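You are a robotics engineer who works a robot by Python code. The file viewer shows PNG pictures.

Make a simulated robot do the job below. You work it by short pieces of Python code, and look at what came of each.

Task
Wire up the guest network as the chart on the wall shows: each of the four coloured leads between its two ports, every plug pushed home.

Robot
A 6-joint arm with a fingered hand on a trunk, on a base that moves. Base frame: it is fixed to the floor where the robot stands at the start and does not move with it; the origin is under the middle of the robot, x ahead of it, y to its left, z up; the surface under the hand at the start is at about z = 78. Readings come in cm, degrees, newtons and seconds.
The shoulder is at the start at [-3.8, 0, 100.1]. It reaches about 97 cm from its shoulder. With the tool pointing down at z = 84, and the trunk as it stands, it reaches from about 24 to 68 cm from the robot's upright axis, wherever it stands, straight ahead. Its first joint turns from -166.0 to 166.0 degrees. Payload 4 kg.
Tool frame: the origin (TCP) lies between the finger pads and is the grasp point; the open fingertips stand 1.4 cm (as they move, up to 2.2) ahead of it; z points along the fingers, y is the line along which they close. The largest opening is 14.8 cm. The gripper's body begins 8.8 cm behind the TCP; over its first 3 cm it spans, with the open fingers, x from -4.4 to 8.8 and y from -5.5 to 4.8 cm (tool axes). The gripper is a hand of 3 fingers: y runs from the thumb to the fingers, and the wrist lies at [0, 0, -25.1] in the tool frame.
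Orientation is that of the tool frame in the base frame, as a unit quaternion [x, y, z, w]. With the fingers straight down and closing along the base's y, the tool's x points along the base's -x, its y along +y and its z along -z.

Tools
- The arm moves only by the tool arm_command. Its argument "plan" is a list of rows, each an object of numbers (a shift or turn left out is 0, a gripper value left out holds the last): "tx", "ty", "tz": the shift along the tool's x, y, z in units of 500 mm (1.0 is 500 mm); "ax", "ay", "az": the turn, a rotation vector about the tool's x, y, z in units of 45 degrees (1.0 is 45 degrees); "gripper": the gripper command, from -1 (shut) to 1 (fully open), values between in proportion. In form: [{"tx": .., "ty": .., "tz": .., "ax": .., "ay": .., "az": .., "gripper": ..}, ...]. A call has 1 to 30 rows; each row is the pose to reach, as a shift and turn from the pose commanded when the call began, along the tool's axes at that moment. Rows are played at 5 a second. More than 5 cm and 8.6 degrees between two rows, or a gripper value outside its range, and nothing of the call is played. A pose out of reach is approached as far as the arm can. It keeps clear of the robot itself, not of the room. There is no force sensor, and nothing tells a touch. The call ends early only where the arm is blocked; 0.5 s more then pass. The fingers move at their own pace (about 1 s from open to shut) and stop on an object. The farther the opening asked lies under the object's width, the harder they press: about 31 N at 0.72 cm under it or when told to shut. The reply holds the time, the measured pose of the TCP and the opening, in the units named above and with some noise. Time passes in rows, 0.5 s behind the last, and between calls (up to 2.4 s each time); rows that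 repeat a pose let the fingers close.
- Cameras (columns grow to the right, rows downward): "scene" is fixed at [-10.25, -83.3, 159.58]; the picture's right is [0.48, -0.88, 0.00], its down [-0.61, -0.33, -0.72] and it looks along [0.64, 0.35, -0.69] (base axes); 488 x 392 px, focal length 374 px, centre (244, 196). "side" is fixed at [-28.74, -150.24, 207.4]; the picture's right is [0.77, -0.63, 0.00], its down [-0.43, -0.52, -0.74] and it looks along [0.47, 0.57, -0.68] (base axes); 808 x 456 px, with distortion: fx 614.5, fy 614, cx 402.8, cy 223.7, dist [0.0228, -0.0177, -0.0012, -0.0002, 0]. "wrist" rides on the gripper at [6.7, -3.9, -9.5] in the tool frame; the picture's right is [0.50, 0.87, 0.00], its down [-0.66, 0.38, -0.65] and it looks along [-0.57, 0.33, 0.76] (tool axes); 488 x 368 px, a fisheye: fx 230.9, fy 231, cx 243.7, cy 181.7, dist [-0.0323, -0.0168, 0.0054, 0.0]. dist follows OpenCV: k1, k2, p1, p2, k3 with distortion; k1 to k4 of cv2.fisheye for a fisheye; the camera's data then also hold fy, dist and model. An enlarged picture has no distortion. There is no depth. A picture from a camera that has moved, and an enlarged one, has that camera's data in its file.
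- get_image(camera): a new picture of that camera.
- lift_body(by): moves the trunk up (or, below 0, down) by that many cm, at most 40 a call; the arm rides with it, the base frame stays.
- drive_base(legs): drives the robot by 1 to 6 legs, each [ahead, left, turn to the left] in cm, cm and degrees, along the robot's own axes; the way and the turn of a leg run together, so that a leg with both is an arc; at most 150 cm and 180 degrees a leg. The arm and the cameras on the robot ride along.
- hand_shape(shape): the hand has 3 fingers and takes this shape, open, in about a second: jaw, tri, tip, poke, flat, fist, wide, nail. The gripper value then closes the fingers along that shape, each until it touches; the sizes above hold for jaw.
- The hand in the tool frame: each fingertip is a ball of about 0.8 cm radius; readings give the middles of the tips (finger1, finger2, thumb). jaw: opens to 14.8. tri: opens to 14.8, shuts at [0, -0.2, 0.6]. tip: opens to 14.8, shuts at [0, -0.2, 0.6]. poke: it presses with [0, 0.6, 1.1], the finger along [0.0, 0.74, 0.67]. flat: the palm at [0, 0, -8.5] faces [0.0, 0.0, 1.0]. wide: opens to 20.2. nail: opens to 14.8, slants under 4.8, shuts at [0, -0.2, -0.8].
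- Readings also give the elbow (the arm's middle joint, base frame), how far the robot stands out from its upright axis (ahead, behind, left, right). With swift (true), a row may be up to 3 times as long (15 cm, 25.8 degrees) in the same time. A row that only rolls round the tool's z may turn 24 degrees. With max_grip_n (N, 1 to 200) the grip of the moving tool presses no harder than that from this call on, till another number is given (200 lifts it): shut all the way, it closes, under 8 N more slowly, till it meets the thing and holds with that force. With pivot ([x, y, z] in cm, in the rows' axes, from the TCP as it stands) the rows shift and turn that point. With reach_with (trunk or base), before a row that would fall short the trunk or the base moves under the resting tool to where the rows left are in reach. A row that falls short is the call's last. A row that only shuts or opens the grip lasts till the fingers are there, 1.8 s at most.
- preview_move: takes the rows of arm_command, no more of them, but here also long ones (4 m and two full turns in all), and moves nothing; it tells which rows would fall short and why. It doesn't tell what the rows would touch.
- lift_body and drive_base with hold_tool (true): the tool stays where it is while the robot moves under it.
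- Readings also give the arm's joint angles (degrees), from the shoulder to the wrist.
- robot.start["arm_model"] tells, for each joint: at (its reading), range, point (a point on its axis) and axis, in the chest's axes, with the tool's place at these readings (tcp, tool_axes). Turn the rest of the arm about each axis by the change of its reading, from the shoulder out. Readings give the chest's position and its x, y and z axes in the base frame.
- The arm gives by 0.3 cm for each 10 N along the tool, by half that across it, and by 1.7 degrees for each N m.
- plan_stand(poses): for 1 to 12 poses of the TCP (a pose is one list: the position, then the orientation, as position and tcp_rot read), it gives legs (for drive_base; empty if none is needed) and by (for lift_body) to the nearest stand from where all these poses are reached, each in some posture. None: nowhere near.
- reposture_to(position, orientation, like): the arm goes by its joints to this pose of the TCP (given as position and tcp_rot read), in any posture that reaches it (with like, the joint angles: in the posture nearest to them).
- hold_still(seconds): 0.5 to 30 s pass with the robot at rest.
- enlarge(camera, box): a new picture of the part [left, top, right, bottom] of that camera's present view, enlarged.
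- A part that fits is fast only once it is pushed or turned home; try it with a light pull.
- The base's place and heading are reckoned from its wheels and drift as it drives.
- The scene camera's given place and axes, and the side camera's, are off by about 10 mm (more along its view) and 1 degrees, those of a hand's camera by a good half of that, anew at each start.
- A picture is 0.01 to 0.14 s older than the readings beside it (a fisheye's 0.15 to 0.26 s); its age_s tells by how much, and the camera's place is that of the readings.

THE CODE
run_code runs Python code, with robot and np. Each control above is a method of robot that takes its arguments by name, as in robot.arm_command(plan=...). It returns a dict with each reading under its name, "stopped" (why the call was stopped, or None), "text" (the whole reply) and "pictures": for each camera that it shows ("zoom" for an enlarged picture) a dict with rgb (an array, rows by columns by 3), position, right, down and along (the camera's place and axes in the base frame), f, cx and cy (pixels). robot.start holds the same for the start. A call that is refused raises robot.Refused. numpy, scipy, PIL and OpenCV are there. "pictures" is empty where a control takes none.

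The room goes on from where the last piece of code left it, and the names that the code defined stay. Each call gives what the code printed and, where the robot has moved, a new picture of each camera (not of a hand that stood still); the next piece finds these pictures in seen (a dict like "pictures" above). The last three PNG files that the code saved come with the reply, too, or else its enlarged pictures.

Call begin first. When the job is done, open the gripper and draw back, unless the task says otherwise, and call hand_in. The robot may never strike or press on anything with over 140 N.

Request:
begin()

```text
The code runs in /workdir/runs/start0.
t: 0.0
position: [40.09, -17.48, 115.04]
tcp_rot: [0.0, 1.0, 0.0, 0.0]
grip_width: 14.8
shape: jaw
fingertips: [[7.11, 4.1, 0.53], [-7.11, 4.1, 0.64], [0.02, -8.21, 0.64]]
joint angles: [26.4, 3.8, 0.0, 74.2, 5.0, 91.8, -115.8]
elbow: [8.96, -2.78, 135.4]
trunk travel left (down, up): [-15.0, 16.7]
robot x, y, heading: [0.02, 0.04, -0.2]
stands out: [48.4, 31.6, 36.5, 26.6]
chest position: [-6.75, 0.03, 100.69]
chest axes: [[0.9806, 0.0, -0.196], [0.0, 1.0, 0.0], [0.196, 0.0, 0.9806]]
at 0 s; pictures: scene, wrist, side
```

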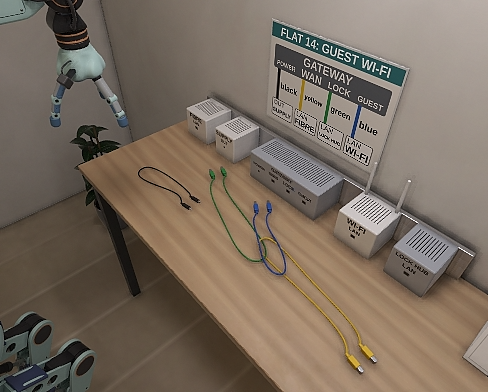

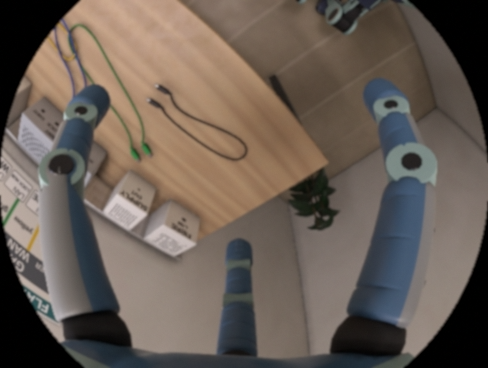

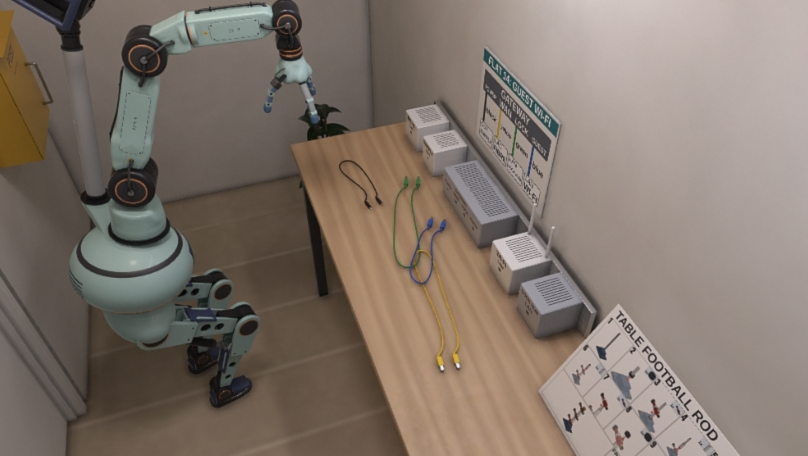

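```python
from PIL import Image
import cv2, json
print(robot.start.keys())
print(robot.start['arm_model'])
def save(p,name):
    Image.fromarray(p['rgb']).save(name)
r=robot.enlarge(camera='scene',box=[260,10,420,180]); save(r['pictures']['zoom'],'a.png')
print(r['pictures']['zoom'].keys(), r['pictures']['zoom']['rgb'].shape)
r=robot.enlarge(camera='scene',box=[175,85,345,225]); save(r['pictures']['zoom'],'b.png')
r=robot.enlarge(camera='scene',box=[320,170,470,310]); save(r['pictures']['zoom'],'c.png')
```

```text
dict_keys(['stopped', 'text', 't', 'position', 'tcp_rot', 'grip_width', 'shape', 'fingertips', 'joint angles', 'elbow', 'trunk travel left (down, up)', 'robot x, y, heading', 'stands out', 'chest position', 'chest axes', 'pictures', 'arm_model'])
{'at': [26.4, 3.8, 0.0, 74.22, 5.0, 91.81, -115.81], 'range': [[-164.0, 164.0], [-84.0, 118.0], [0.0, 0.0], [2.0, 147.0], [-164.0, 164.0], [-115.0, 115.0], [-172.0, 172.0]], 'point': [[3.0, 0.0, -16.75], [3.0, 0.0, 0.0], [3.67, -0.33, 11.21], [8.62, -2.79, 37.11], [17.61, -7.25, 43.12], [38.2, -17.48, 48.0], [39.57, -17.48, 41.13]], 'axis': [[0.0, 0.0, -1.0], [0.4447, 0.8957, 0.0], [0.0, 0.0, 0.0], [0.4447, 0.8957, 0.0], [0.8762, -0.435, 0.2075], [0.4268, 0.9003, 0.0853], [0.1961, -0.0001, -0.9806]], 'slides': [False, False, False, False, False, False, False], 'tcp': [43.11, -17.48, 23.42], 'tool_axes': [[-0.9806, -0.0001, -0.1961], [-0.0001, 1.0, -0.0001], [0.1961, -0.0001, -0.9806]]}
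dict_keys(['position', 'right', 'down', 'along', 'f', 'cx', 'cy', 'age_s', 'rgb']) (392, 488, 3)
at 0 s; pictures: a.png, b.png, c.png
```

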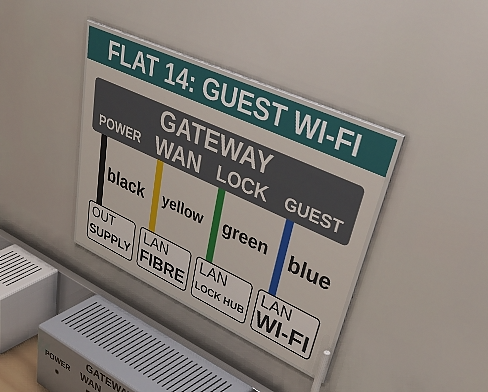

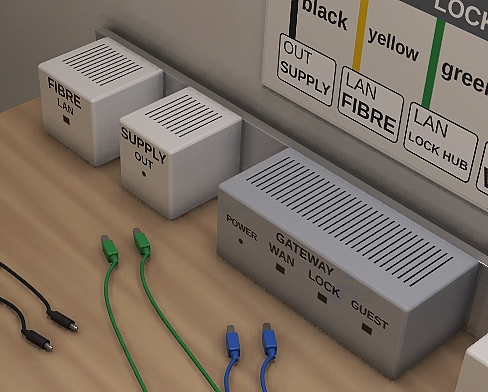

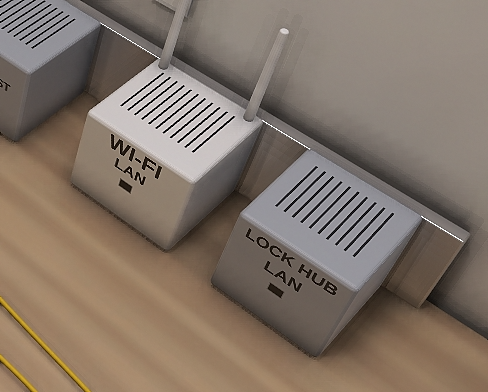

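```python
r=robot.enlarge(camera='scene',box=[170,155,250,220]); save(r['pictures']['zoom'],'a.png'); Z1=r['pictures']['zoom']
r=robot.enlarge(camera='scene',box=[220,195,320,285]); save(r['pictures']['zoom'],'b.png'); Z2=r['pictures']['zoom']
r=robot.enlarge(camera='scene',box=[320,320,400,385]); save(r['pictures']['zoom'],'c.png'); Z3=r['pictures']['zoom']
for k,v in robot.start['pictures'].items(): print(k,{a:b for a,b in v.items() if a!='rgb'})
print({a:b for a,b in Z1.items() if a!='rgb'})
```

```text
scene {'position': array([-10.25, -83.3 , 159.58]), 'right': array([ 0.4791, -0.8777,  0.    ]), 'down': array([-0.6053, -0.3304, -0.7242]), 'along': array([ 0.6356,  0.347 , -0.6896]), 'f': 374.5, 'cx': 244.0, 'cy': 196.0, 'age_s': 0.111}
wrist {'position': array([ 33.38, -21.44, 124.65]), 'right': array([-0.5002,  0.8659, -0.0016]), 'down': array([0.6543, 0.3791, 0.6544]), 'along': array([ 0.5672,  0.3264, -0.7561]), 'f': 230.9, 'cx': 243.7, 'cy': 181.7, 'fy': 231.0, 'dist': array([-0.0323, -0.0168,  0.0054,  0.    ]), 'model': 'fisheye', 'age_s': 0.243}
side {'position': array([ -28.74, -150.24,  207.4 ]), 'right': array([ 0.7746, -0.6325,  0.    ]), 'down': array([-0.428 , -0.5241, -0.7363]), 'along': array([ 0.4657,  0.5703, -0.6767]), 'f': 614.5, 'cx': 402.8, 'cy': 223.7, 'fy': 614.0, 'dist': array([ 0.0228, -0.0177, -0.0012, -0.0002,  0.    ]), 'model': 'radial', 'age_s': 0.118}
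{'position': array([-10.25, -83.3 , 159.58]), 'right': array([ 0.4791, -0.8777,  0.    ]), 'down': array([-0.6053, -0.3304, -0.7242]), 'along': array([ 0.6356,  0.347 , -0.6896]), 'f': 2258.3, 'cx': 449.0, 'cy': 247.3, 'age_s': 0.111}
at 0 s; pictures: a.png, b.png, c.png
```

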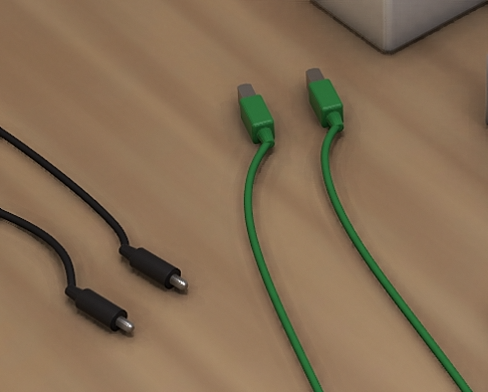

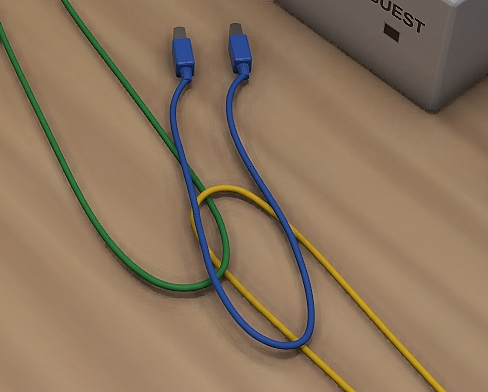

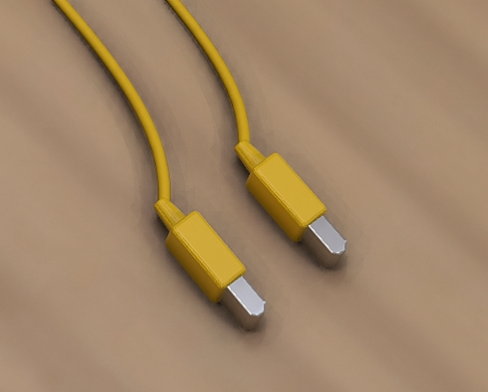

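```python
from scipy.spatial.transform import Rotation as Rot
np.set_printoptions(precision=2,suppress=True,linewidth=160)
def ray(p,u,v):
    fx=p['f']; fy=p.get('fy',fx); m=p.get('model')
    if m=='fisheye':
        K=np.array([[fx,0,p['cx']],[0,fy,p['cy']],[0,0,1.]])
        x,y=cv2.fisheye.undistortPoints(np.array([[[u,v]]],float),K,np.array(p['dist'],float))[0,0]
    elif m=='radial':
        K=np.array([[fx,0,p['cx']],[0,fy,p['cy']],[0,0,1.]])
        x,y=cv2.undistortPoints(np.array([[[u,v]]],float),K,np.array(p['dist'],float))[0,0]
    else:
        x=(u-p['cx'])/fx; y=(v-p['cy'])/fy
    d=np.array(p['right'])*x+np.array(p['down'])*y+np.array(p['along'])
    return np.array(p['position'],float),d/np.linalg.norm(d)
def onz(p,u,v,z=78):
    o,d=ray(p,u,v); return o+d*(z-o[2])/d[2]
def onx(p,u,v,x):
    o,d=ray(p,u,v); return o+d*(x-o[0])/d[0]
def tri(obs):
    A=np.zeros((3,3));b=np.zeros(3);rs=[]
    for p,u,v in obs:
        o,d=ray(p,u,v);M=np.eye(3)-np.outer(d,d);A+=M;b+=M@o;rs.append((o,M))
    X=np.linalg.solve(A,b)
    return X,np.array([np.linalg.norm(M@(X-o)) for o,M in rs])
def proj(p,X):
    X=np.atleast_2d(X)-np.array(p['position']); c=np.stack([X@np.array(p[k]) for k in('right','down','along')],1)
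    fx=p['f']; fy=p.get('fy',fx); m=p.get('model')
    K=np.array([[fx,0,p['cx']],[0,fy,p['cy']],[0,0,1.]])
    if m=='fisheye': return cv2.fisheye.projectPoints(c[None],np.zeros(3),np.zeros(3),K,np.array(p['dist'],float))[0][0]
    if m=='radial': return cv2.projectPoints(c,np.zeros(3),np.zeros(3),K,np.array(p['dist'],float))[0][:,0]
    return np.stack([c[:,0]/c[:,2]*fx+p['cx'],c[:,1]/c[:,2]*fy+p['cy']],1)
S0=robot.start['pictures']['scene'];D0=robot.start['pictures']['side'];W0=robot.start['pictures']['wrist']
for n,a,b in [('tablecorner',(79,166),(291,145)),('g1',(212,174),(405,183)),('g2',(223,171),(417,182)),('b1',(255,207),(430,222)),('b2',(269,206),(442,225)),('y1',(353,362),(441,362)),('y2',(368,352),(457,359)),('k1',(185,205),(367,204)),('k2',(194,199),(378,200))]:
    print(n,tri([(S0,*a),(D0,*b)]),onz(S0,*a,78.6),onz(D0,*b,78.6))
for n,a in [('fibre',(201,138)),('gw corner',(315,220)),('gw left',(251,177)),('wifi',(366,258)),('wifil',(333,234)),('lock',(421,297)),('lockl',(383,272))]:
    print(n,onz(S0,*a))
r=robot.enlarge(camera='side',box=[390,90,600,350]); save(r['pictures']['zoom'],'a.png')
```

```text
tablecorner (array([68.87, 43.59, 55.75]), array([1.36, 1.36])) [50.4  14.17 78.6 ] [55.23 16.09 78.6 ]
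g1 (array([ 75.61, -23.2 ,  73.38]), array([1.48, 1.48])) [ 68.62 -28.06  78.6 ] [ 73.17 -26.6   78.6 ]
g2 (array([ 78.59, -26.04,  73.91]), array([1.61, 1.61])) [ 71.73 -30.48  78.6 ] [ 76.62 -28.72  78.6 ]
b1 (array([ 67.27, -45.2 ,  75.12]), array([1.9, 1.9])) [ 61.73 -47.81  78.6 ] [ 66.94 -46.43  78.6 ]
b2 (array([ 68.52, -49.5 ,  76.34]), array([1.76, 1.76])) [ 64.16 -51.36  78.6 ] [ 68.91 -49.81  78.6 ]
y1 (array([ 32.59, -87.72,  78.86]), array([2.12, 2.12])) [ 30.36 -87.7   78.6 ] [ 35.08 -87.1   78.6 ]
y2 (array([ 36.  , -89.88,  79.37]), array([2.1, 2.1])) [ 34.04 -89.94  78.6 ] [ 38.77 -88.96  78.6 ]
k1 (array([ 58.36, -23.86,  73.43]), array([1.76, 1.76])) [ 52.24 -28.63  78.6 ] [ 56.91 -27.19  78.6 ]
k2 (array([ 62.29, -24.72,  73.43]), array([1.89, 1.89])) [ 55.75 -29.55  78.6 ] [ 60.86 -27.85  78.6 ]
fibre [ 85.02 -12.81  78.  ]
gw corner [ 65.97 -65.63  78.  ]
gw left [ 74.13 -39.89  78.  ]
wifi [ 59.44 -82.66  78.  ]
wifil [ 63.31 -72.09  78.  ]
lock [ 54.17 -97.77  78.  ]
lockl [ 57.09 -87.77  78.  ]
at 0 s; pictures: a.png
```

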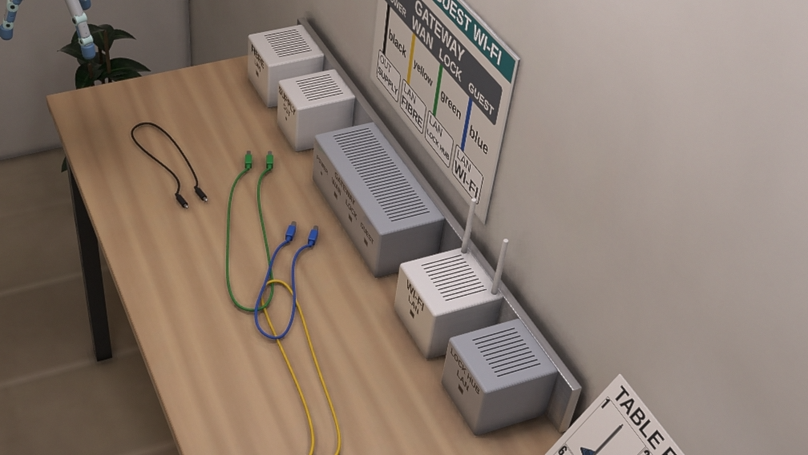

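```python
r=robot.enlarge(camera='side',box=[50,150,400,420]); save(r['pictures']['zoom'],'a.png')
for sh in ['jaw','tip','nail']:
    r=robot.hand_shape(shape=sh)
    print(sh,r['grip_width'],r['fingertips'])
    for g in [-0.3,-0.5,-0.6,-0.7,-0.8,-0.9,-1]:
        r=robot.arm_command(plan=[{'gripper':g}])
        print('  ',g,r['grip_width'],r['fingertips'])
        if g==-0.8: save(r['pictures']['wrist'],f'w_{sh}.png') if 'wrist' in r['pictures'] else None
print(r['text'])
```

```text
jaw 14.8 [[7.11, 4.1, 0.53], [-7.11, 4.1, 0.64], [0.02, -8.21, 0.64]]
   -0.3 4.6 [[2.45, 1.34, 0.43], [-2.48, 1.49, 0.49], [-0.01, -3.09, 0.5]]
   -0.5 3.64 [[2.15, 1.24, 0.46], [-2.16, 1.16, 0.47], [-0.05, -2.46, 0.5]]
   -0.6 3.03 [[1.81, 1.03, 0.47], [-1.73, 0.99, 0.56], [0.02, -2.14, 0.56]]
   -0.7 2.22 [[1.43, 0.89, 0.5], [-1.45, 0.8, 0.55], [0.0, -1.76, 0.51]]
   -0.8 1.29 [[0.72, 0.36, 0.29], [-0.68, 0.36, 0.3], [0.02, -1.05, 0.37]]
   -0.9 0.9 [[0.48, 0.38, 0.3], [-0.52, 0.37, 0.25], [0.01, -0.76, 0.42]]
   -1 0.0 [[0.51, 0.3, 0.55], [-0.5, 0.34, 0.6], [0.1, -0.59, 0.52]]
tip 13.78 [[6.49, 3.65, 0.88], [-6.52, 3.68, 0.76], [0.0, -7.81, 0.65]]
   -0.3 5.11 [[2.8, 1.61, 0.6], [-2.82, 1.62, 0.67], [-0.02, -3.34, 0.6]]
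   -0.5 3.71 [[2.21, 1.33, 0.61], [-2.21, 1.36, 0.65], [-0.01, -2.64, 0.59]]
   -0.6 2.83 [[1.75, 0.93, 0.46], [-1.81, 1.03, 0.47], [-0.01, -2.23, 0.66]]
   -0.7 2.24 [[1.5, 0.86, 0.45], [-1.55, 0.88, 0.5], [-0.04, -1.74, 0.52]]
   -0.8 1.35 [[0.96, 0.48, 0.39], [-0.95, 0.51, 0.41], [-0.03, -1.28, 0.51]]
   -0.9 0.77 [[0.63, 0.27, 0.26], [-0.54, 0.37, 0.36], [0.1, -0.81, 0.37]]
   -1 0.0 [[0.46, 0.32, 0.62], [-0.55, 0.31, 0.64], [0.06, -0.62, 0.46]]
nail 13.88 [[6.68, 3.8, 0.77], [-6.65, 3.84, 0.86], [-0.02, -7.8, 0.76]]
   -0.3 5.18 [[2.79, 1.64, -0.57], [-2.83, 1.67, -0.66], [0.01, -3.44, -0.32]]
   -0.5 3.69 [[2.18, 1.28, -0.85], [-2.18, 1.27, -0.81], [0.09, -2.72, -0.77]]
   -0.6 2.49 [[1.37, 0.85, -1.05], [-1.42, 0.84, -1.08], [0.0, -2.11, -0.98]]
   -0.7 2.04 [[1.47, 0.77, -0.99], [-1.49, 0.78, -0.93], [-0.01, -1.78, -0.89]]
   -0.8 1.3 [[0.92, 0.56, -1.07], [-0.91, 0.46, -1.14], [-0.01, -1.31, -0.97]]
   -0.9 0.81 [[0.81, 0.44, -0.95], [-0.81, 0.51, -1.04], [-0.07, -1.0, -0.99]]
   -1 0.03 [[0.46, 0.43, -0.86], [-0.44, 0.47, -0.88], [-0.04, -0.58, -0.89]]
t: 28.2
position: [40.09, -17.48, 115.04]
tcp_rot: [0.0, 1.0, 0.0, 0.0]
grip_width: 0.03
shape: nail
fingertips: [[0.46, 0.43, -0.86], [-0.44, 0.47, -0.88], [-0.04, -0.58, -0.89]]
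joint angles: [26.4, 3.8, 0.0, 74.2, 5.0, 91.8, -115.8]
elbow: [8.96, -2.78, 135.4]
joints allow a turn about the tool's z of: [280.0, -50.0]
trunk travel left (down, up): [-15.0, 16.7]
robot x, y, heading: [0.02, 0.04, -0.2]
stands out: [45.9, 31.6, 36.5, 26.0]
chest position: [-6.75, 0.03, 100.69]
chest axes: [[0.9806, 0.0, -0.196], [0.0, 1.0, 0.0], [0.196, 0.0, 0.9806]]
at 28 s; pictures: scene, wrist, side, a.png
```

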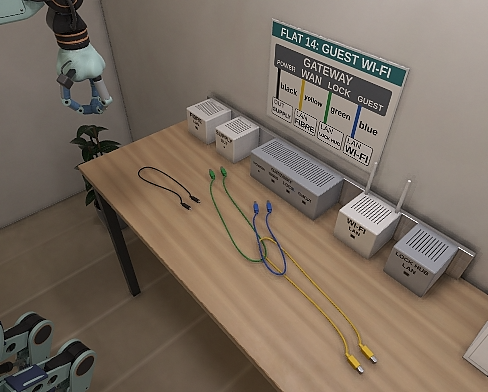

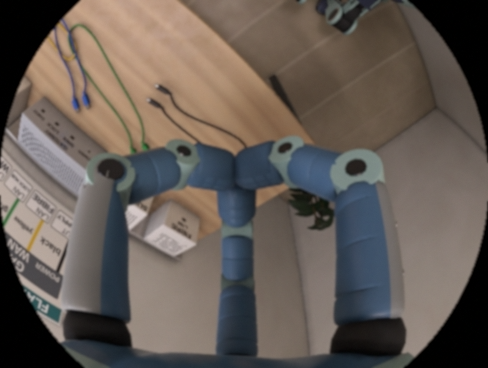

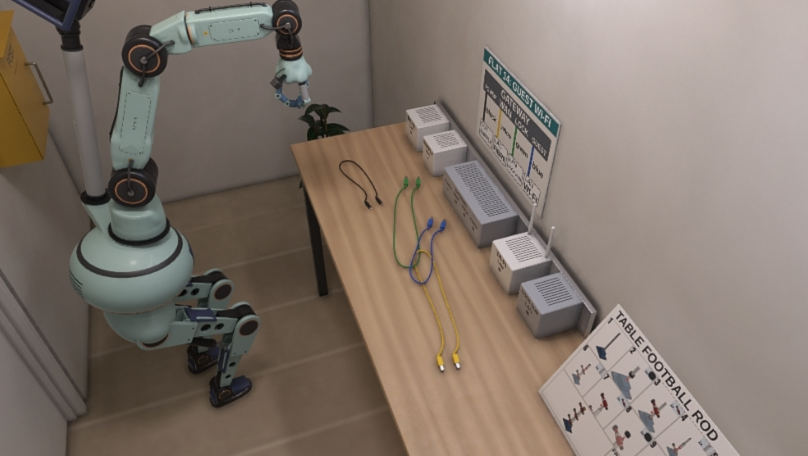

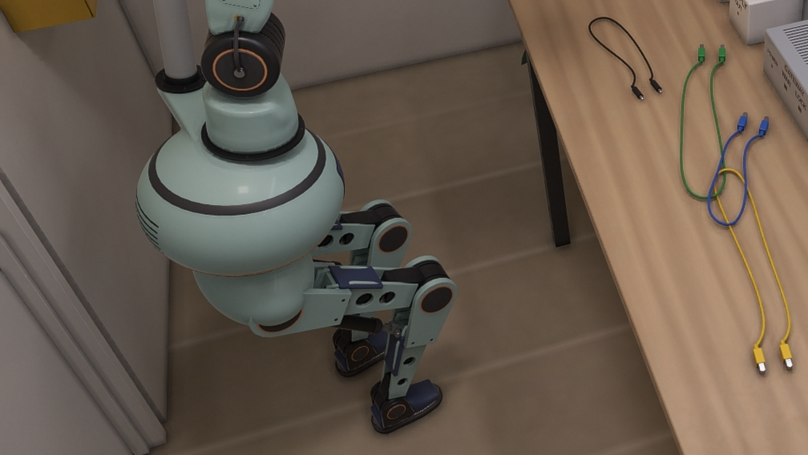

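```python
ims=[]
for sh in ['jaw','tip','nail']:
    robot.hand_shape(shape=sh)
    r=robot.arm_command(plan=[{'gripper':-0.78}])
    robot.hold_still(seconds=0.5)
    a=robot.enlarge(camera='scene',box=[35,35,135,135])['pictures']['zoom']['rgb']
    b=robot.enlarge(camera='side',box=[245,35,345,125])['pictures']['zoom']['rgb']
    c=robot.get_image(camera='wrist')['pictures']['wrist']['rgb']
    print(a.shape,b.shape,c.shape,r['fingertips'])
    row=np.zeros((456,488+500+488,3),np.uint8)
    row[:392,:488]=a; row[:,488:988]=b[:,154:654]; row[:368,988:]=c
    ims.append(row)
Image.fromarray(np.vstack(ims)).save('a.png')
```

```text
(392, 488, 3) (455, 808, 3) (368, 488, 3) [[1.34, 0.65, 0.65], [-1.34, 0.74, 0.5], [-0.03, -1.67, 0.64]]
Traceback (most recent call last):
  File "code5", line 12, in <module>
    row[:392,:488]=a; row[:,488:988]=b[:,154:654]; row[:368,988:]=c
                      ~~~^^^^^^^^^^^
ValueError: could not broadcast input array from shape (455,500,3) into shape (456,500,3)
at 33 s; pictures: scene, wrist, side, 038_zoom.png, 039_zoom.png
```

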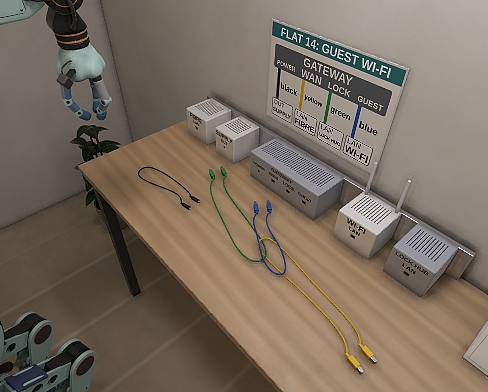

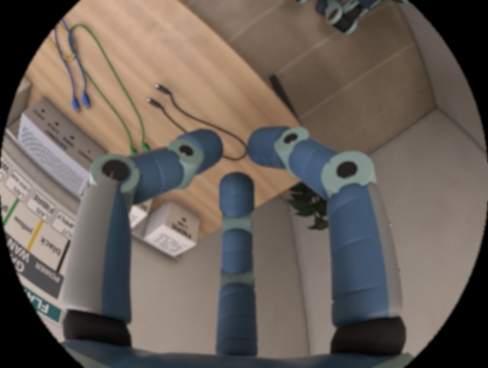

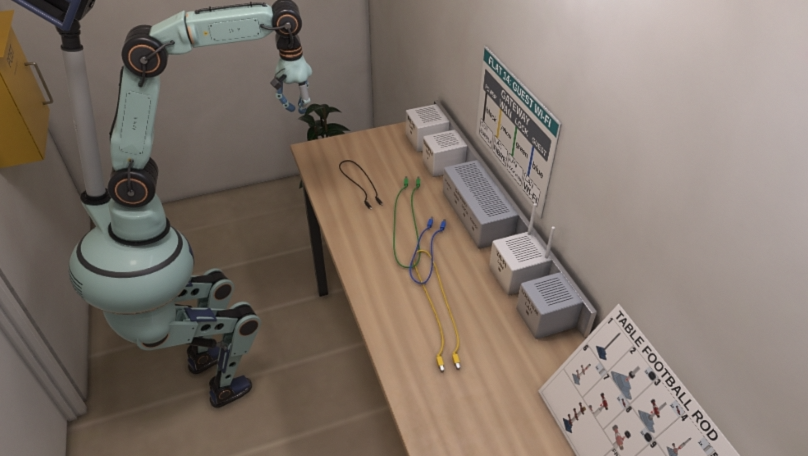

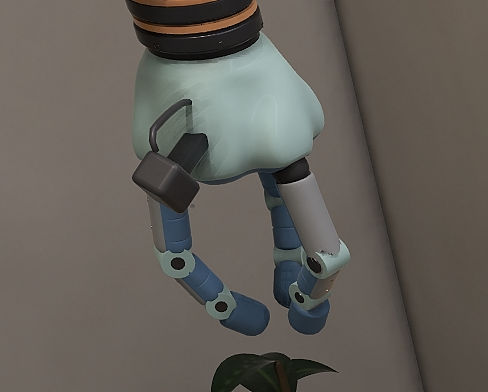

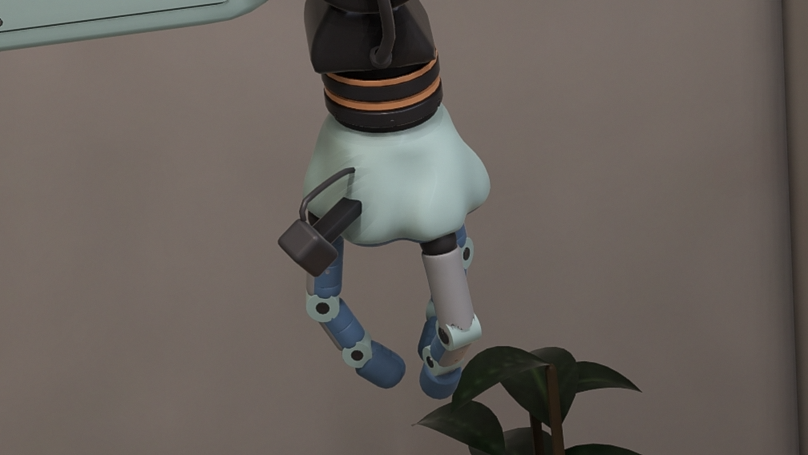

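```python
def stack(ims,name,cols=3):
    h=max(i.shape[0] for i in ims); w=max(i.shape[1] for i in ims)
    rows=(len(ims)+cols-1)//cols
    o=np.zeros((rows*h,min(cols,len(ims))*w,3),np.uint8)
    for k,i in enumerate(ims):
        o[(k//cols)*h:(k//cols)*h+i.shape[0],(k%cols)*w:(k%cols)*w+i.shape[1]]=i
    Image.fromarray(o).save(name)
ims=[]
for sh in ['tip','nail','poke']:
    robot.hand_shape(shape=sh)
    if sh!='poke': r=robot.arm_command(plan=[{'gripper':-0.8}])
    r=robot.hold_still(seconds=0.5)
    a=robot.enlarge(camera='scene',box=[35,35,135,135])['pictures']['zoom']['rgb']
    b=robot.enlarge(camera='side',box=[245,35,345,125])['pictures']['zoom']['rgb']
    c=robot.get_image(camera='wrist')['pictures']['wrist']['rgb']
    print(r['grip_width'],r['fingertips'])
    ims+=[a,b[:,160:648],c]
stack(ims,'a.png')
r=robot.hand_shape(shape='jaw')
```

```text
1.48 [[1.33, 0.72, 0.59], [-1.34, 0.79, 0.59], [0.05, -1.62, 0.68]]
1.54 [[1.29, 0.85, -0.83], [-1.31, 0.75, -0.89], [0.01, -1.64, -0.81]]
0.03 [[1.66, 1.01, -3.17], [-1.7, 0.86, -3.3], [0.06, 0.0, 0.58]]
at 45 s; pictures: scene, wrist, side, a.png
```

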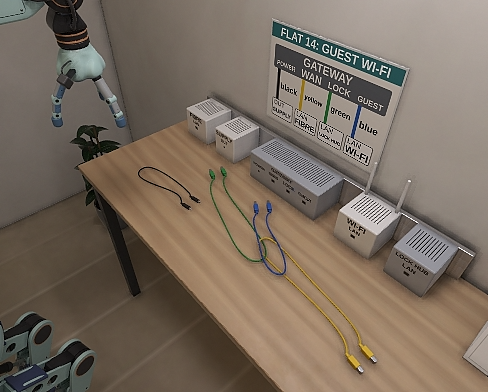

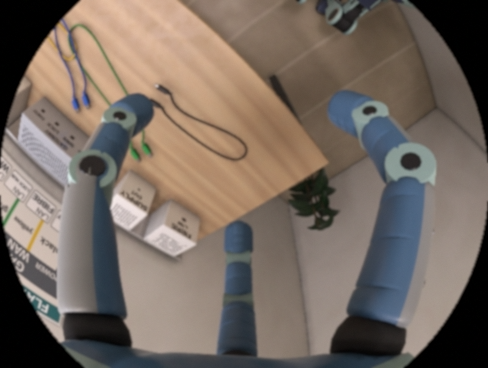

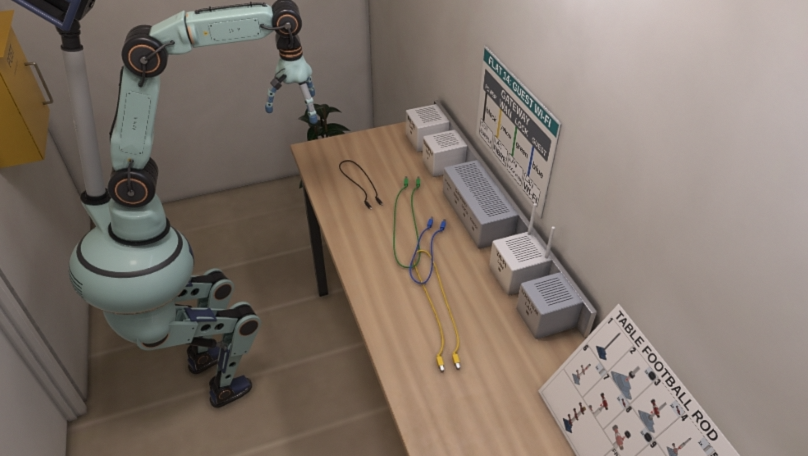

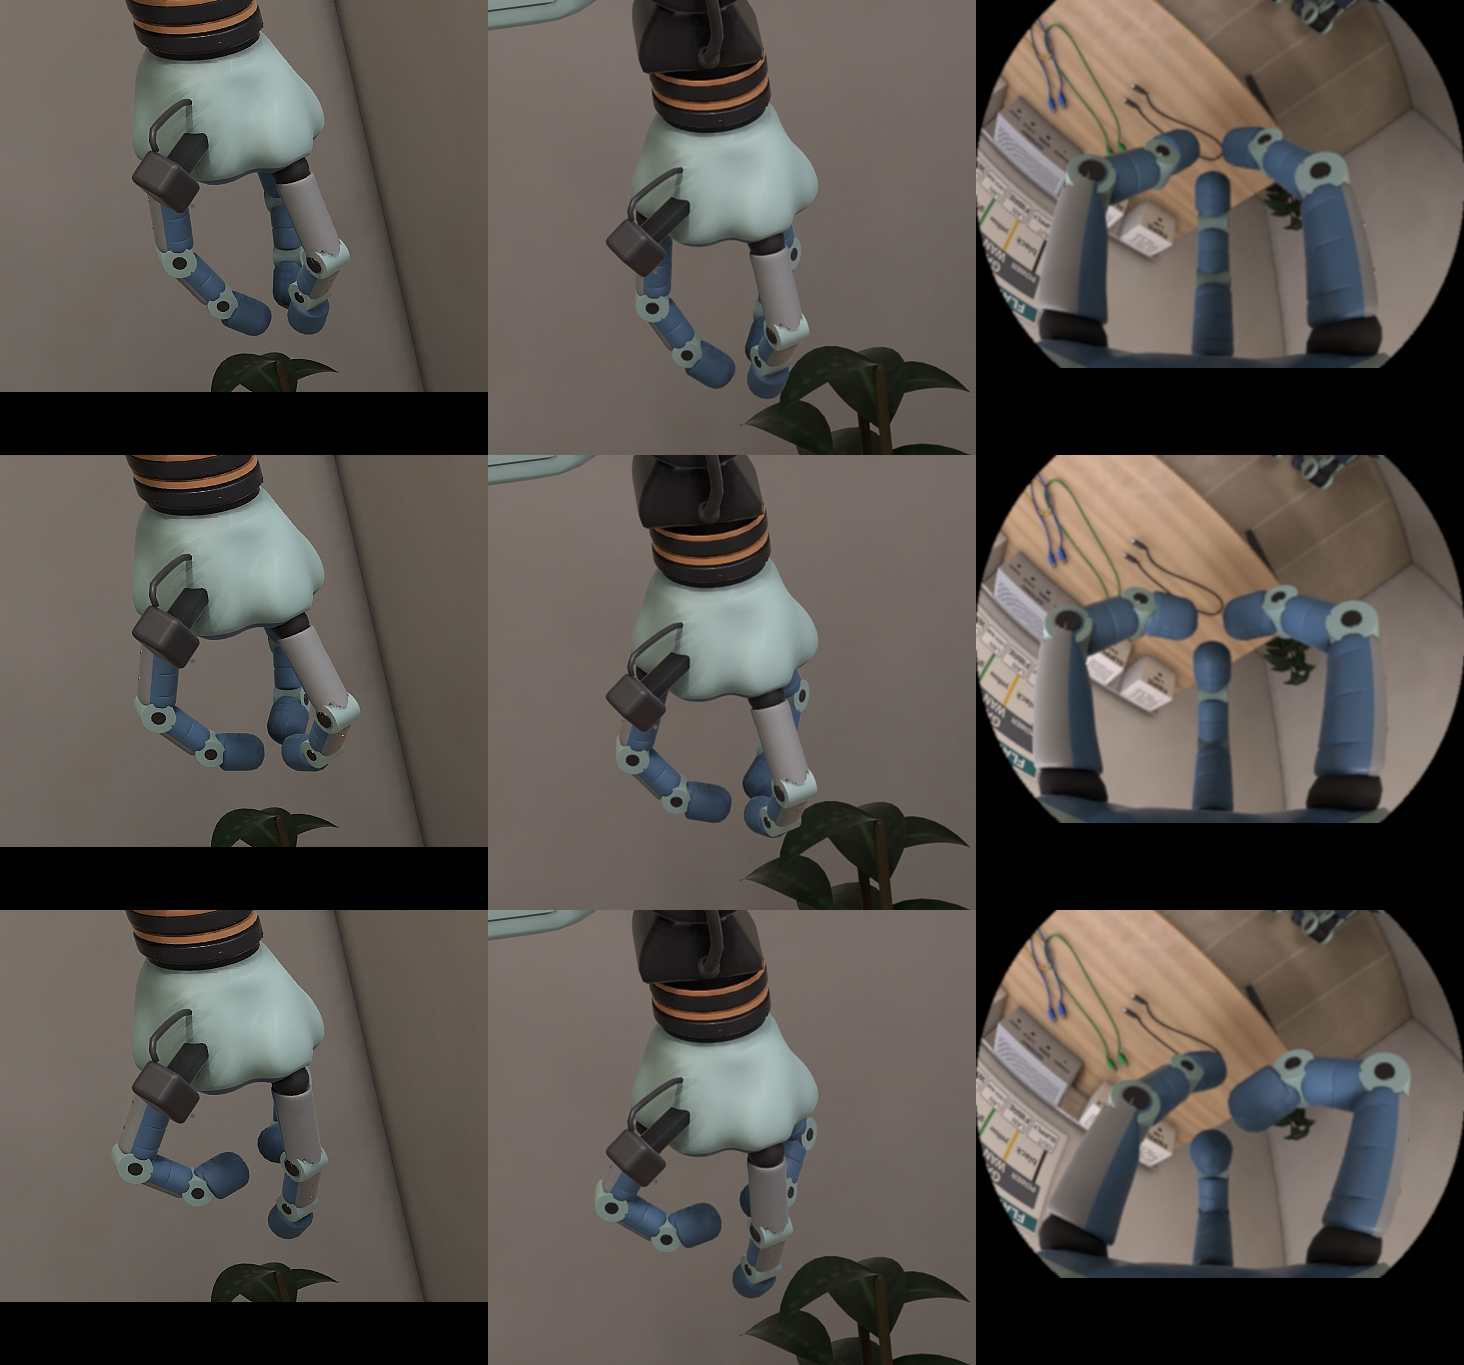

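```python
for uv in [(328,162),(270,82),(185,3),(200,240),(265,203)]:
    print(uv,onz(W0,*uv,78))
for n,uv in [('g1',(147,150)),('g2',(135,154)),('k1',(163,89)),('k2',(155,103))]:
    print(n,onz(W0,*uv,78.6))
for uv in [(79,166),(280,391),(180,123)]: print(onz(S0,*uv))
for uv in [(291,145),(405,455)]: print(onz(D0,*uv))
```

```text
(328, 162) [51.43 14.36 78.  ]
(270, 82) [ 42.18 -10.18  78.  ]
(185, 3) [ 34.97 -33.53  78.  ]
(200, 240) [100.2   -1.03  78.  ]
(265, 203) [72.38  8.2  78.  ]
g1 [ 71.   -27.97  78.6 ]
g2 [ 73.86 -30.81  78.6 ]
k1 [ 53.94 -29.48  78.6 ]
k2 [ 57.85 -30.01  78.6 ]
[50.85 14.89 78.  ]
[ 17.78 -76.37  78.  ]
[89.67  0.21 78.  ]
[55.62 16.87 78.  ]
[ 12.98 -99.91  78.  ]
at 45 s; pictures: none, as the robot has not moved
```

```python
r=robot.drive_base(legs=[[5,0,0],[0,0,-19],[15.3,-27.6,0]])
print(r['text'])
```

```text
t: 49.4
position: [41.88, -62.43, 115.19]
tcp_rot: [0.173, 0.985, 0.001, 0.0]
grip_width: 14.72
shape: jaw
fingertips: [[7.1, 4.08, 0.61], [-7.11, 4.14, 0.6], [-0.01, -8.18, 0.64]]
joint angles: [26.4, 3.8, 0.0, 74.2, 5.0, 91.8, -115.8]
elbow: [17.66, -38.11, 135.35]
trunk travel left (down, up): [-15.0, 16.7]
robot x, y, heading: [10.12, -32.27, -20.1]
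stands out: [48.4, 31.6, 36.5, 26.5]
chest position: [3.78, -29.8, 100.61]
chest axes: [[0.9212, -0.3363, -0.1957], [0.3429, 0.9394, -0.0005], [0.184, -0.0666, 0.9807]]
at 49 s; pictures: scene, wrist, side
```

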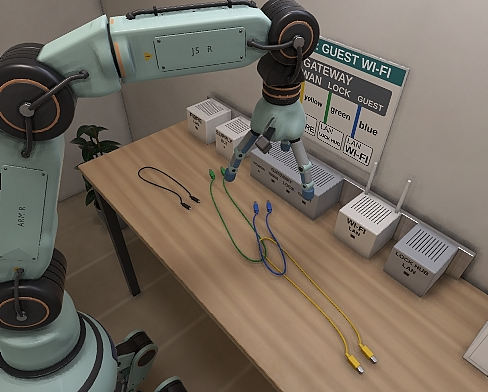

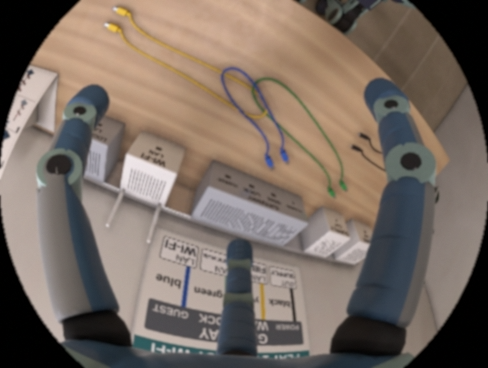

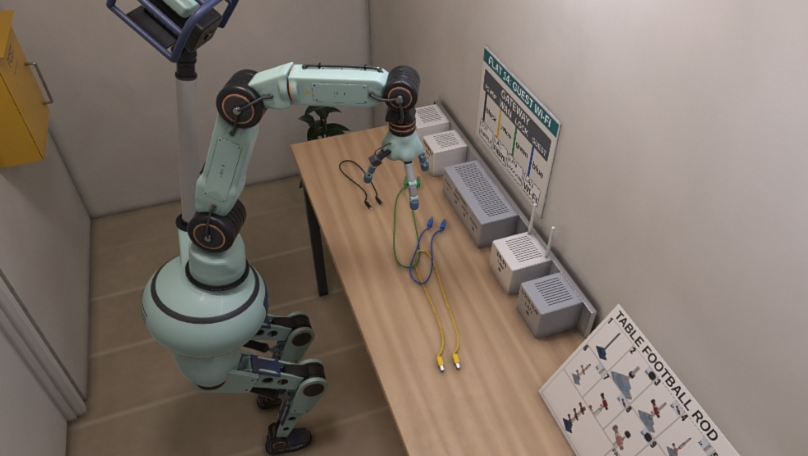

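```python
PHI=-19.0
def Rz(a): return Rot.from_euler('z',a,degrees=True).as_matrix()
def Ry(a): return Rot.from_euler('y',a,degrees=True).as_matrix()
def Rx(a): return Rot.from_euler('x',a,degrees=True).as_matrix()
B2T=Rz(-PHI)
R0=np.diag([-1.,1,-1])
class St: pass
st=St()
def meas(r):
    return B2T@np.array(r['position'],float), B2T@Rot.from_quat(r['tcp_rot']).as_matrix()
def upd(r,sync=False):
    st.r=r; st.p,st.R=meas(r)
    if sync: st.cp,st.cR=st.p.copy(),st.R.copy()
upd(r,True)
def rows_for(way,step=4.0,astep=7.5,grip=None):
    p0,R0_=st.cp,st.cR; rows=[]; pa,Ra=p0,R0_; poses=[]
    for pb,Rb in way:
        pb=np.array(pb,float)
        rv=Rot.from_matrix(Ra.T@Rb).as_rotvec()
        n=max(1,int(np.ceil(max(np.linalg.norm(pb-pa)/step,np.degrees(np.linalg.norm(rv))/astep)-1e-6)))
        for k in range(1,n+1):
            poses.append((pa+(pb-pa)*k/n,Ra@Rot.from_rotvec(rv*k/n).as_matrix()))
        pa,Ra=pb,Rb
    return poses
def rel(p,R):
    d=st.cR.T@(p-st.cp)/50; a=np.degrees(Rot.from_matrix(st.cR.T@R).as_rotvec())/45
    return dict(tx=float(d[0]),ty=float(d[1]),tz=float(d[2]),ax=float(a[0]),ay=float(a[1]),az=float(a[2]))
def preview(way):
    poses=rows_for(way,step=12,astep=25)
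    return robot.preview_move(plan=[rel(*q) for q in poses][:30])['text']
def path(way,step=4.0,astep=7.5,quiet=False,**kw):
    poses=rows_for(way,step,astep)
    while poses:
        # keep each chunk's turn under 170 deg
        ch=poses[:22]; poses=poses[22:]
        r=robot.arm_command(plan=[rel(*q) for q in ch],**kw)
        upd(r); st.cp,st.cR=ch[-1][0].copy(),ch[-1][1].copy()
        e=st.p-st.cp; ea=np.degrees(Rot.from_matrix(st.R@st.cR.T).as_rotvec())
        if r['stopped'] or np.linalg.norm(e)>1.5 or np.linalg.norm(ea)>4:
            print('!! STOP',r['stopped'],e,ea); print(r['text']); upd(r,True); raise RuntimeError('move stopped')
    if not quiet: print('at',st.p,'err',e,ea,'w',r['grip_width'],'j',r['joint angles'])
    return r
def go(p,R=None,**kw): return path([(p,st.cR if R is None else R)],**kw)
def grip(g,n=1,**kw):
    r=robot.arm_command(plan=[{'gripper':g}]*n,**kw); upd(r); print('grip',r['grip_width'],r['fingertips'],r['stopped']); return r
def gw(w): return w/7.4-1
def tab(p):
    q=dict(p)
    for k in('position','right','down','along'): q[k]=B2T@np.array(p[k],float)
    return q
def shot(cam='wrist',box=None):
    r=robot.get_image(camera=cam) if box is None else robot.enlarge(camera=cam,box=[float(b) for b in box])
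    p=tab(r['pictures'][cam if box is None else 'zoom']); p['cam']=cam; p['tp']=st.p.copy(); p['tR']=st.R.copy()
    return p
def Rt(yaw=0,tilt=0): return Ry(-tilt)@Rz(yaw)@R0
print(st.p,st.R)
print(Rt(0,30))
print(preview([([62,-26,95],Rt(-30,0))]))
go([64,-28,95],Rt(-30,0))
w=shot(); print({a:b for a,b in w.items() if a!='rgb'})
```

```text
[ 59.92 -45.39 115.19] [[-1.    0.02 -0.  ]
 [ 0.02  1.    0.  ]
 [ 0.    0.   -1.  ]]
[[-0.87  0.    0.5 ]
 [ 0.    1.    0.  ]
 [-0.5   0.   -0.87]]
every row is in reach
fingertips at the last pose, as now bent (base frame): [[48.5, -36.8, 94.3], [57.8, -47.5, 94.4], [43.9, -50.2, 94.4]]
at [ 63.78 -28.04  94.96] err [-0.22 -0.04 -0.04] [-0.09  0.24 -0.03] w 14.72 j [0.0, 7.8, 0.0, 101.1, -0.2, 59.8, -60.9]
{'position': array([ 56.26, -28.19, 104.52]), 'right': array([ 0.,  1., -0.]), 'down': array([0.76, 0.  , 0.65]), 'along': array([ 0.65, -0.  , -0.76]), 'f': 230.9, 'cx': 243.7, 'cy': 181.7, 'fy': 231.0, 'dist': array([-0.03, -0.02,  0.01,  0.  ]), 'model': 'fisheye', 'age_s': 0.246, 'cam': 'wrist', 'tp': array([ 63.78, -28.04,  94.96]), 'tR': array([[-0.87,  0.5 , -0.  ],
       [ 0.5 ,  0.87, -0.  ],
       [ 0.  , -0.  , -1.  ]])}
at 51 s; pictures: scene, wrist, side
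```

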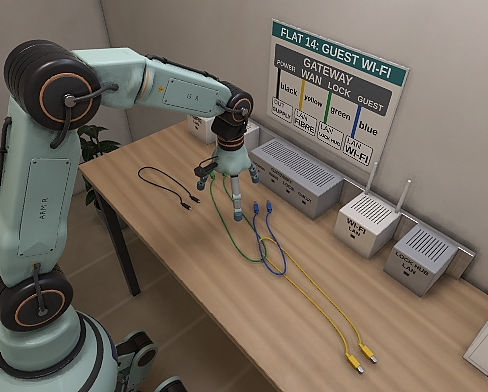

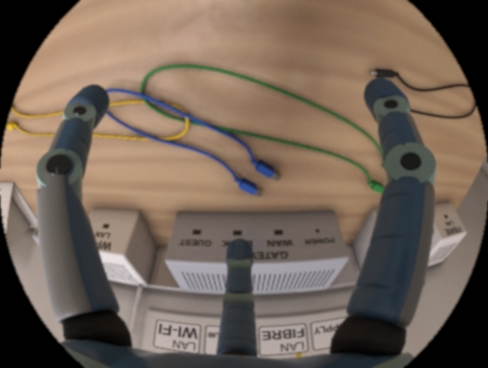

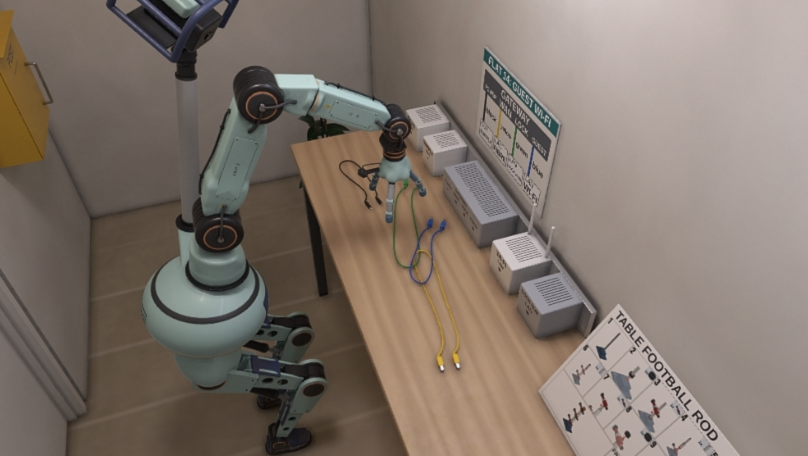

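```python
def up(p): return p['rgb'][::-1,::-1]
def zoom(X,half=30,cam='wrist',base=None):
    b=base or shot(cam)
    u,v=proj(b,X)[0]; H,W=b['rgb'].shape[:2]; hv=half*H/W
    return shot(cam,[max(0,u-half),max(0,v-hv),min(W,u+half),min(H,v+hv)])
z1=shot('wrist',[170,190,350,290]); z2=shot('wrist',[218,150,298,210]); z3=shot('wrist',[175,210,255,255]);z4=shot('wrist',[260,210,340,255])
stack([up(z1),up(z2),up(z3),up(z4)],'a.png',2)
print({a:b for a,b in z2.items() if a!='rgb'})
```

```text
{'position': array([ 56.26, -28.19, 104.52]), 'right': array([ 0.,  1., -0.]), 'down': array([0.76, 0.  , 0.65]), 'along': array([ 0.65, -0.  , -0.76]), 'f': 1376.8, 'cx': 154.8, 'cy': 254.5, 'age_s': 0.246, 'cam': 'wrist', 'tp': array([ 63.78, -28.04,  94.96]), 'tR': array([[-0.87,  0.5 , -0.  ],
       [ 0.5 ,  0.87, -0.  ],
       [ 0.  , -0.  , -1.  ]])}
at 51 s; pictures: a.png
```

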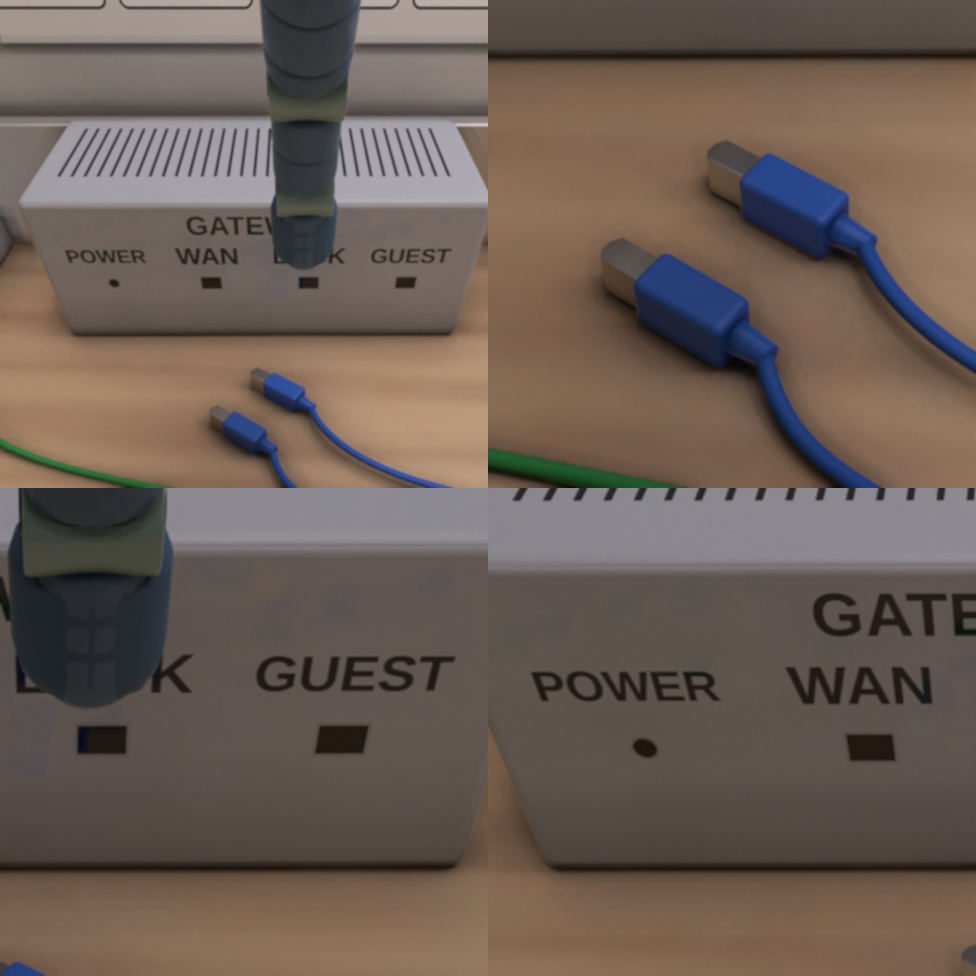

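```python
def unup(p,u,v): H,W=p['rgb'].shape[:2]; return W-1-u,H-1-v
print(z1['rgb'].shape)
for n,uv in [('bl',(75,333)),('br',(453,333))]:
    print(n,onz(z1,*unup(z1,*uv),78))
Nf=onz(z1,*unup(z1,75,333),78)[0]
P={}
for n,uv in [('POWER',(114,283)),('WAN',(211,283)),('LOCK',(309,283)),('GUEST',(405,283)),('top',(200,203))]:
    P[n]=onx(z1,*unup(z1,*uv),Nf); print(n,P[n])
del P['top']
views=[]
def survey(p,R,names,half=28):
    go(p,R); r=robot.hold_still(seconds=0.5); upd(r)
    b=shot(); out=[]
    for n in names:
        u,v=proj(b,P[n])[0]
        if np.hypot(u-244,v-182)>215 or v<25 or v>340: continue
        z=zoom(P[n],half,base=b); z['name']=n; z['pose']=len(views); out.append(z)
    views.append((b,out))
G=['POWER','WAN','LOCK','GUEST']
for p,R in [([64,-28,95],Rt(-30,0)),([70,-24,92],Rt(-30,25)),([70,-14,93],Rt(-70,15)),([70,-36,93],Rt(20,15)),([72,-27,90],Rt(-30,45))]:
    survey(p,R,G)
stack([cv2.resize(up(z),None,fx=.5,fy=.5) for b,o in views for z in o],'a.png',4)
```

```text
(488, 488, 3)
bl [ 85.9  -12.07  78.  ]
br [ 85.92 -40.09  78.  ]
POWER [ 85.9 -16.1  82.5]
WAN [ 85.9  -22.66  82.51]
LOCK [ 85.9  -29.3   82.52]
GUEST [ 85.9  -35.8   82.52]
top [ 85.9  -22.68  88.29]
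at [ 63.78 -28.04  94.97] err [-0.22 -0.04 -0.03] [-0.1   0.13 -0.03] w 14.72 j [0.0, 7.8, 0.0, 101.1, -0.1, 59.8, -61.0]
at [ 70.01 -24.26  92.02] err [ 0.01 -0.26  0.02] [-0.19  0.3   0.08] w 14.72 j [-5.7, 6.1, 0.0, 113.8, -7.5, 24.3, -49.6]
at [ 69.82 -14.19  92.92] err [-0.18 -0.19 -0.08] [-0.38  0.03 -0.07] w 14.72 j [-18.2, 12.1, 0.0, 100.8, -11.9, 42.7, 4.2]
at [ 69.78 -36.29  93.19] err [-0.22 -0.29  0.19] [-0.24 -0.09 -0.22] w 14.72 j [10.7, 10.2, 0.0, 102.8, 7.2, 41.1, -126.0]
!! STOP None [-0.52 -2.32  0.75] [-5.63  6.24  9.48]
t: 61.2
position: [58.04, -50.99, 90.75]
tcp_rot: [0.303, 0.894, 0.018, 0.33]
grip_width: 14.72
shape: jaw
fingertips: [[7.1, 4.08, 0.61], [-7.11, 4.14, 0.6], [-0.01, -8.18, 0.64]]
joint angles: [3.5, 6.3, 0.0, 123.0, 78.7, 5.5, -152.6]
elbow: [20.54, -36.5, 134.72]
out of reach, approached as far as the arm can: row 7 (row 7: the arm can't take that pose from this posture; short by 0.9 cm and 5.0 degrees)
joints allow a turn about the tool's z of: [330.0, -30.0]
trunk travel left (down, up): [-15.0, 16.7]
robot x, y, heading: [10.12, -32.31, -20.1]
stands out: [59.4, 31.6, 36.5, 26.0]
chest position: [3.78, -29.93, 100.68]
chest axes: [[0.9212, -0.3362, -0.196], [0.3429, 0.9394, 0.0001], [0.1841, -0.0673, 0.9806]]
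Traceback (most recent call last):
  File "code11", line 22, in <module>
    survey(p,R,G)
    ~~~~~~^^^^^^^
  File "code11", line 13, in survey
    go(p,R); r=robot.hold_still(seconds=0.5); upd(r)
    ~~^^^^^
  File "code9", line 44, in go
    def go(p,R=None,**kw): return path([(p,st.cR if R is None else R)],**kw)
                                  ~~~~^^^^^^^^^^^^^^^^^^^^^^^^^^^^^^^^^^^^^^
  File "code9", line 41, in path
    print('!! STOP',r['stopped'],e,ea); print(r['text']); upd(r,True); raise RuntimeError('move stopped')
                                                                       ^^^^^^^^^^^^^^^^^^^^^^^^^^^^^^^^^^
RuntimeError: move stopped
at 61 s; pictures: scene, wrist, side, 096_zoom.png, 097_zoom.png, 098_zoom.png
```

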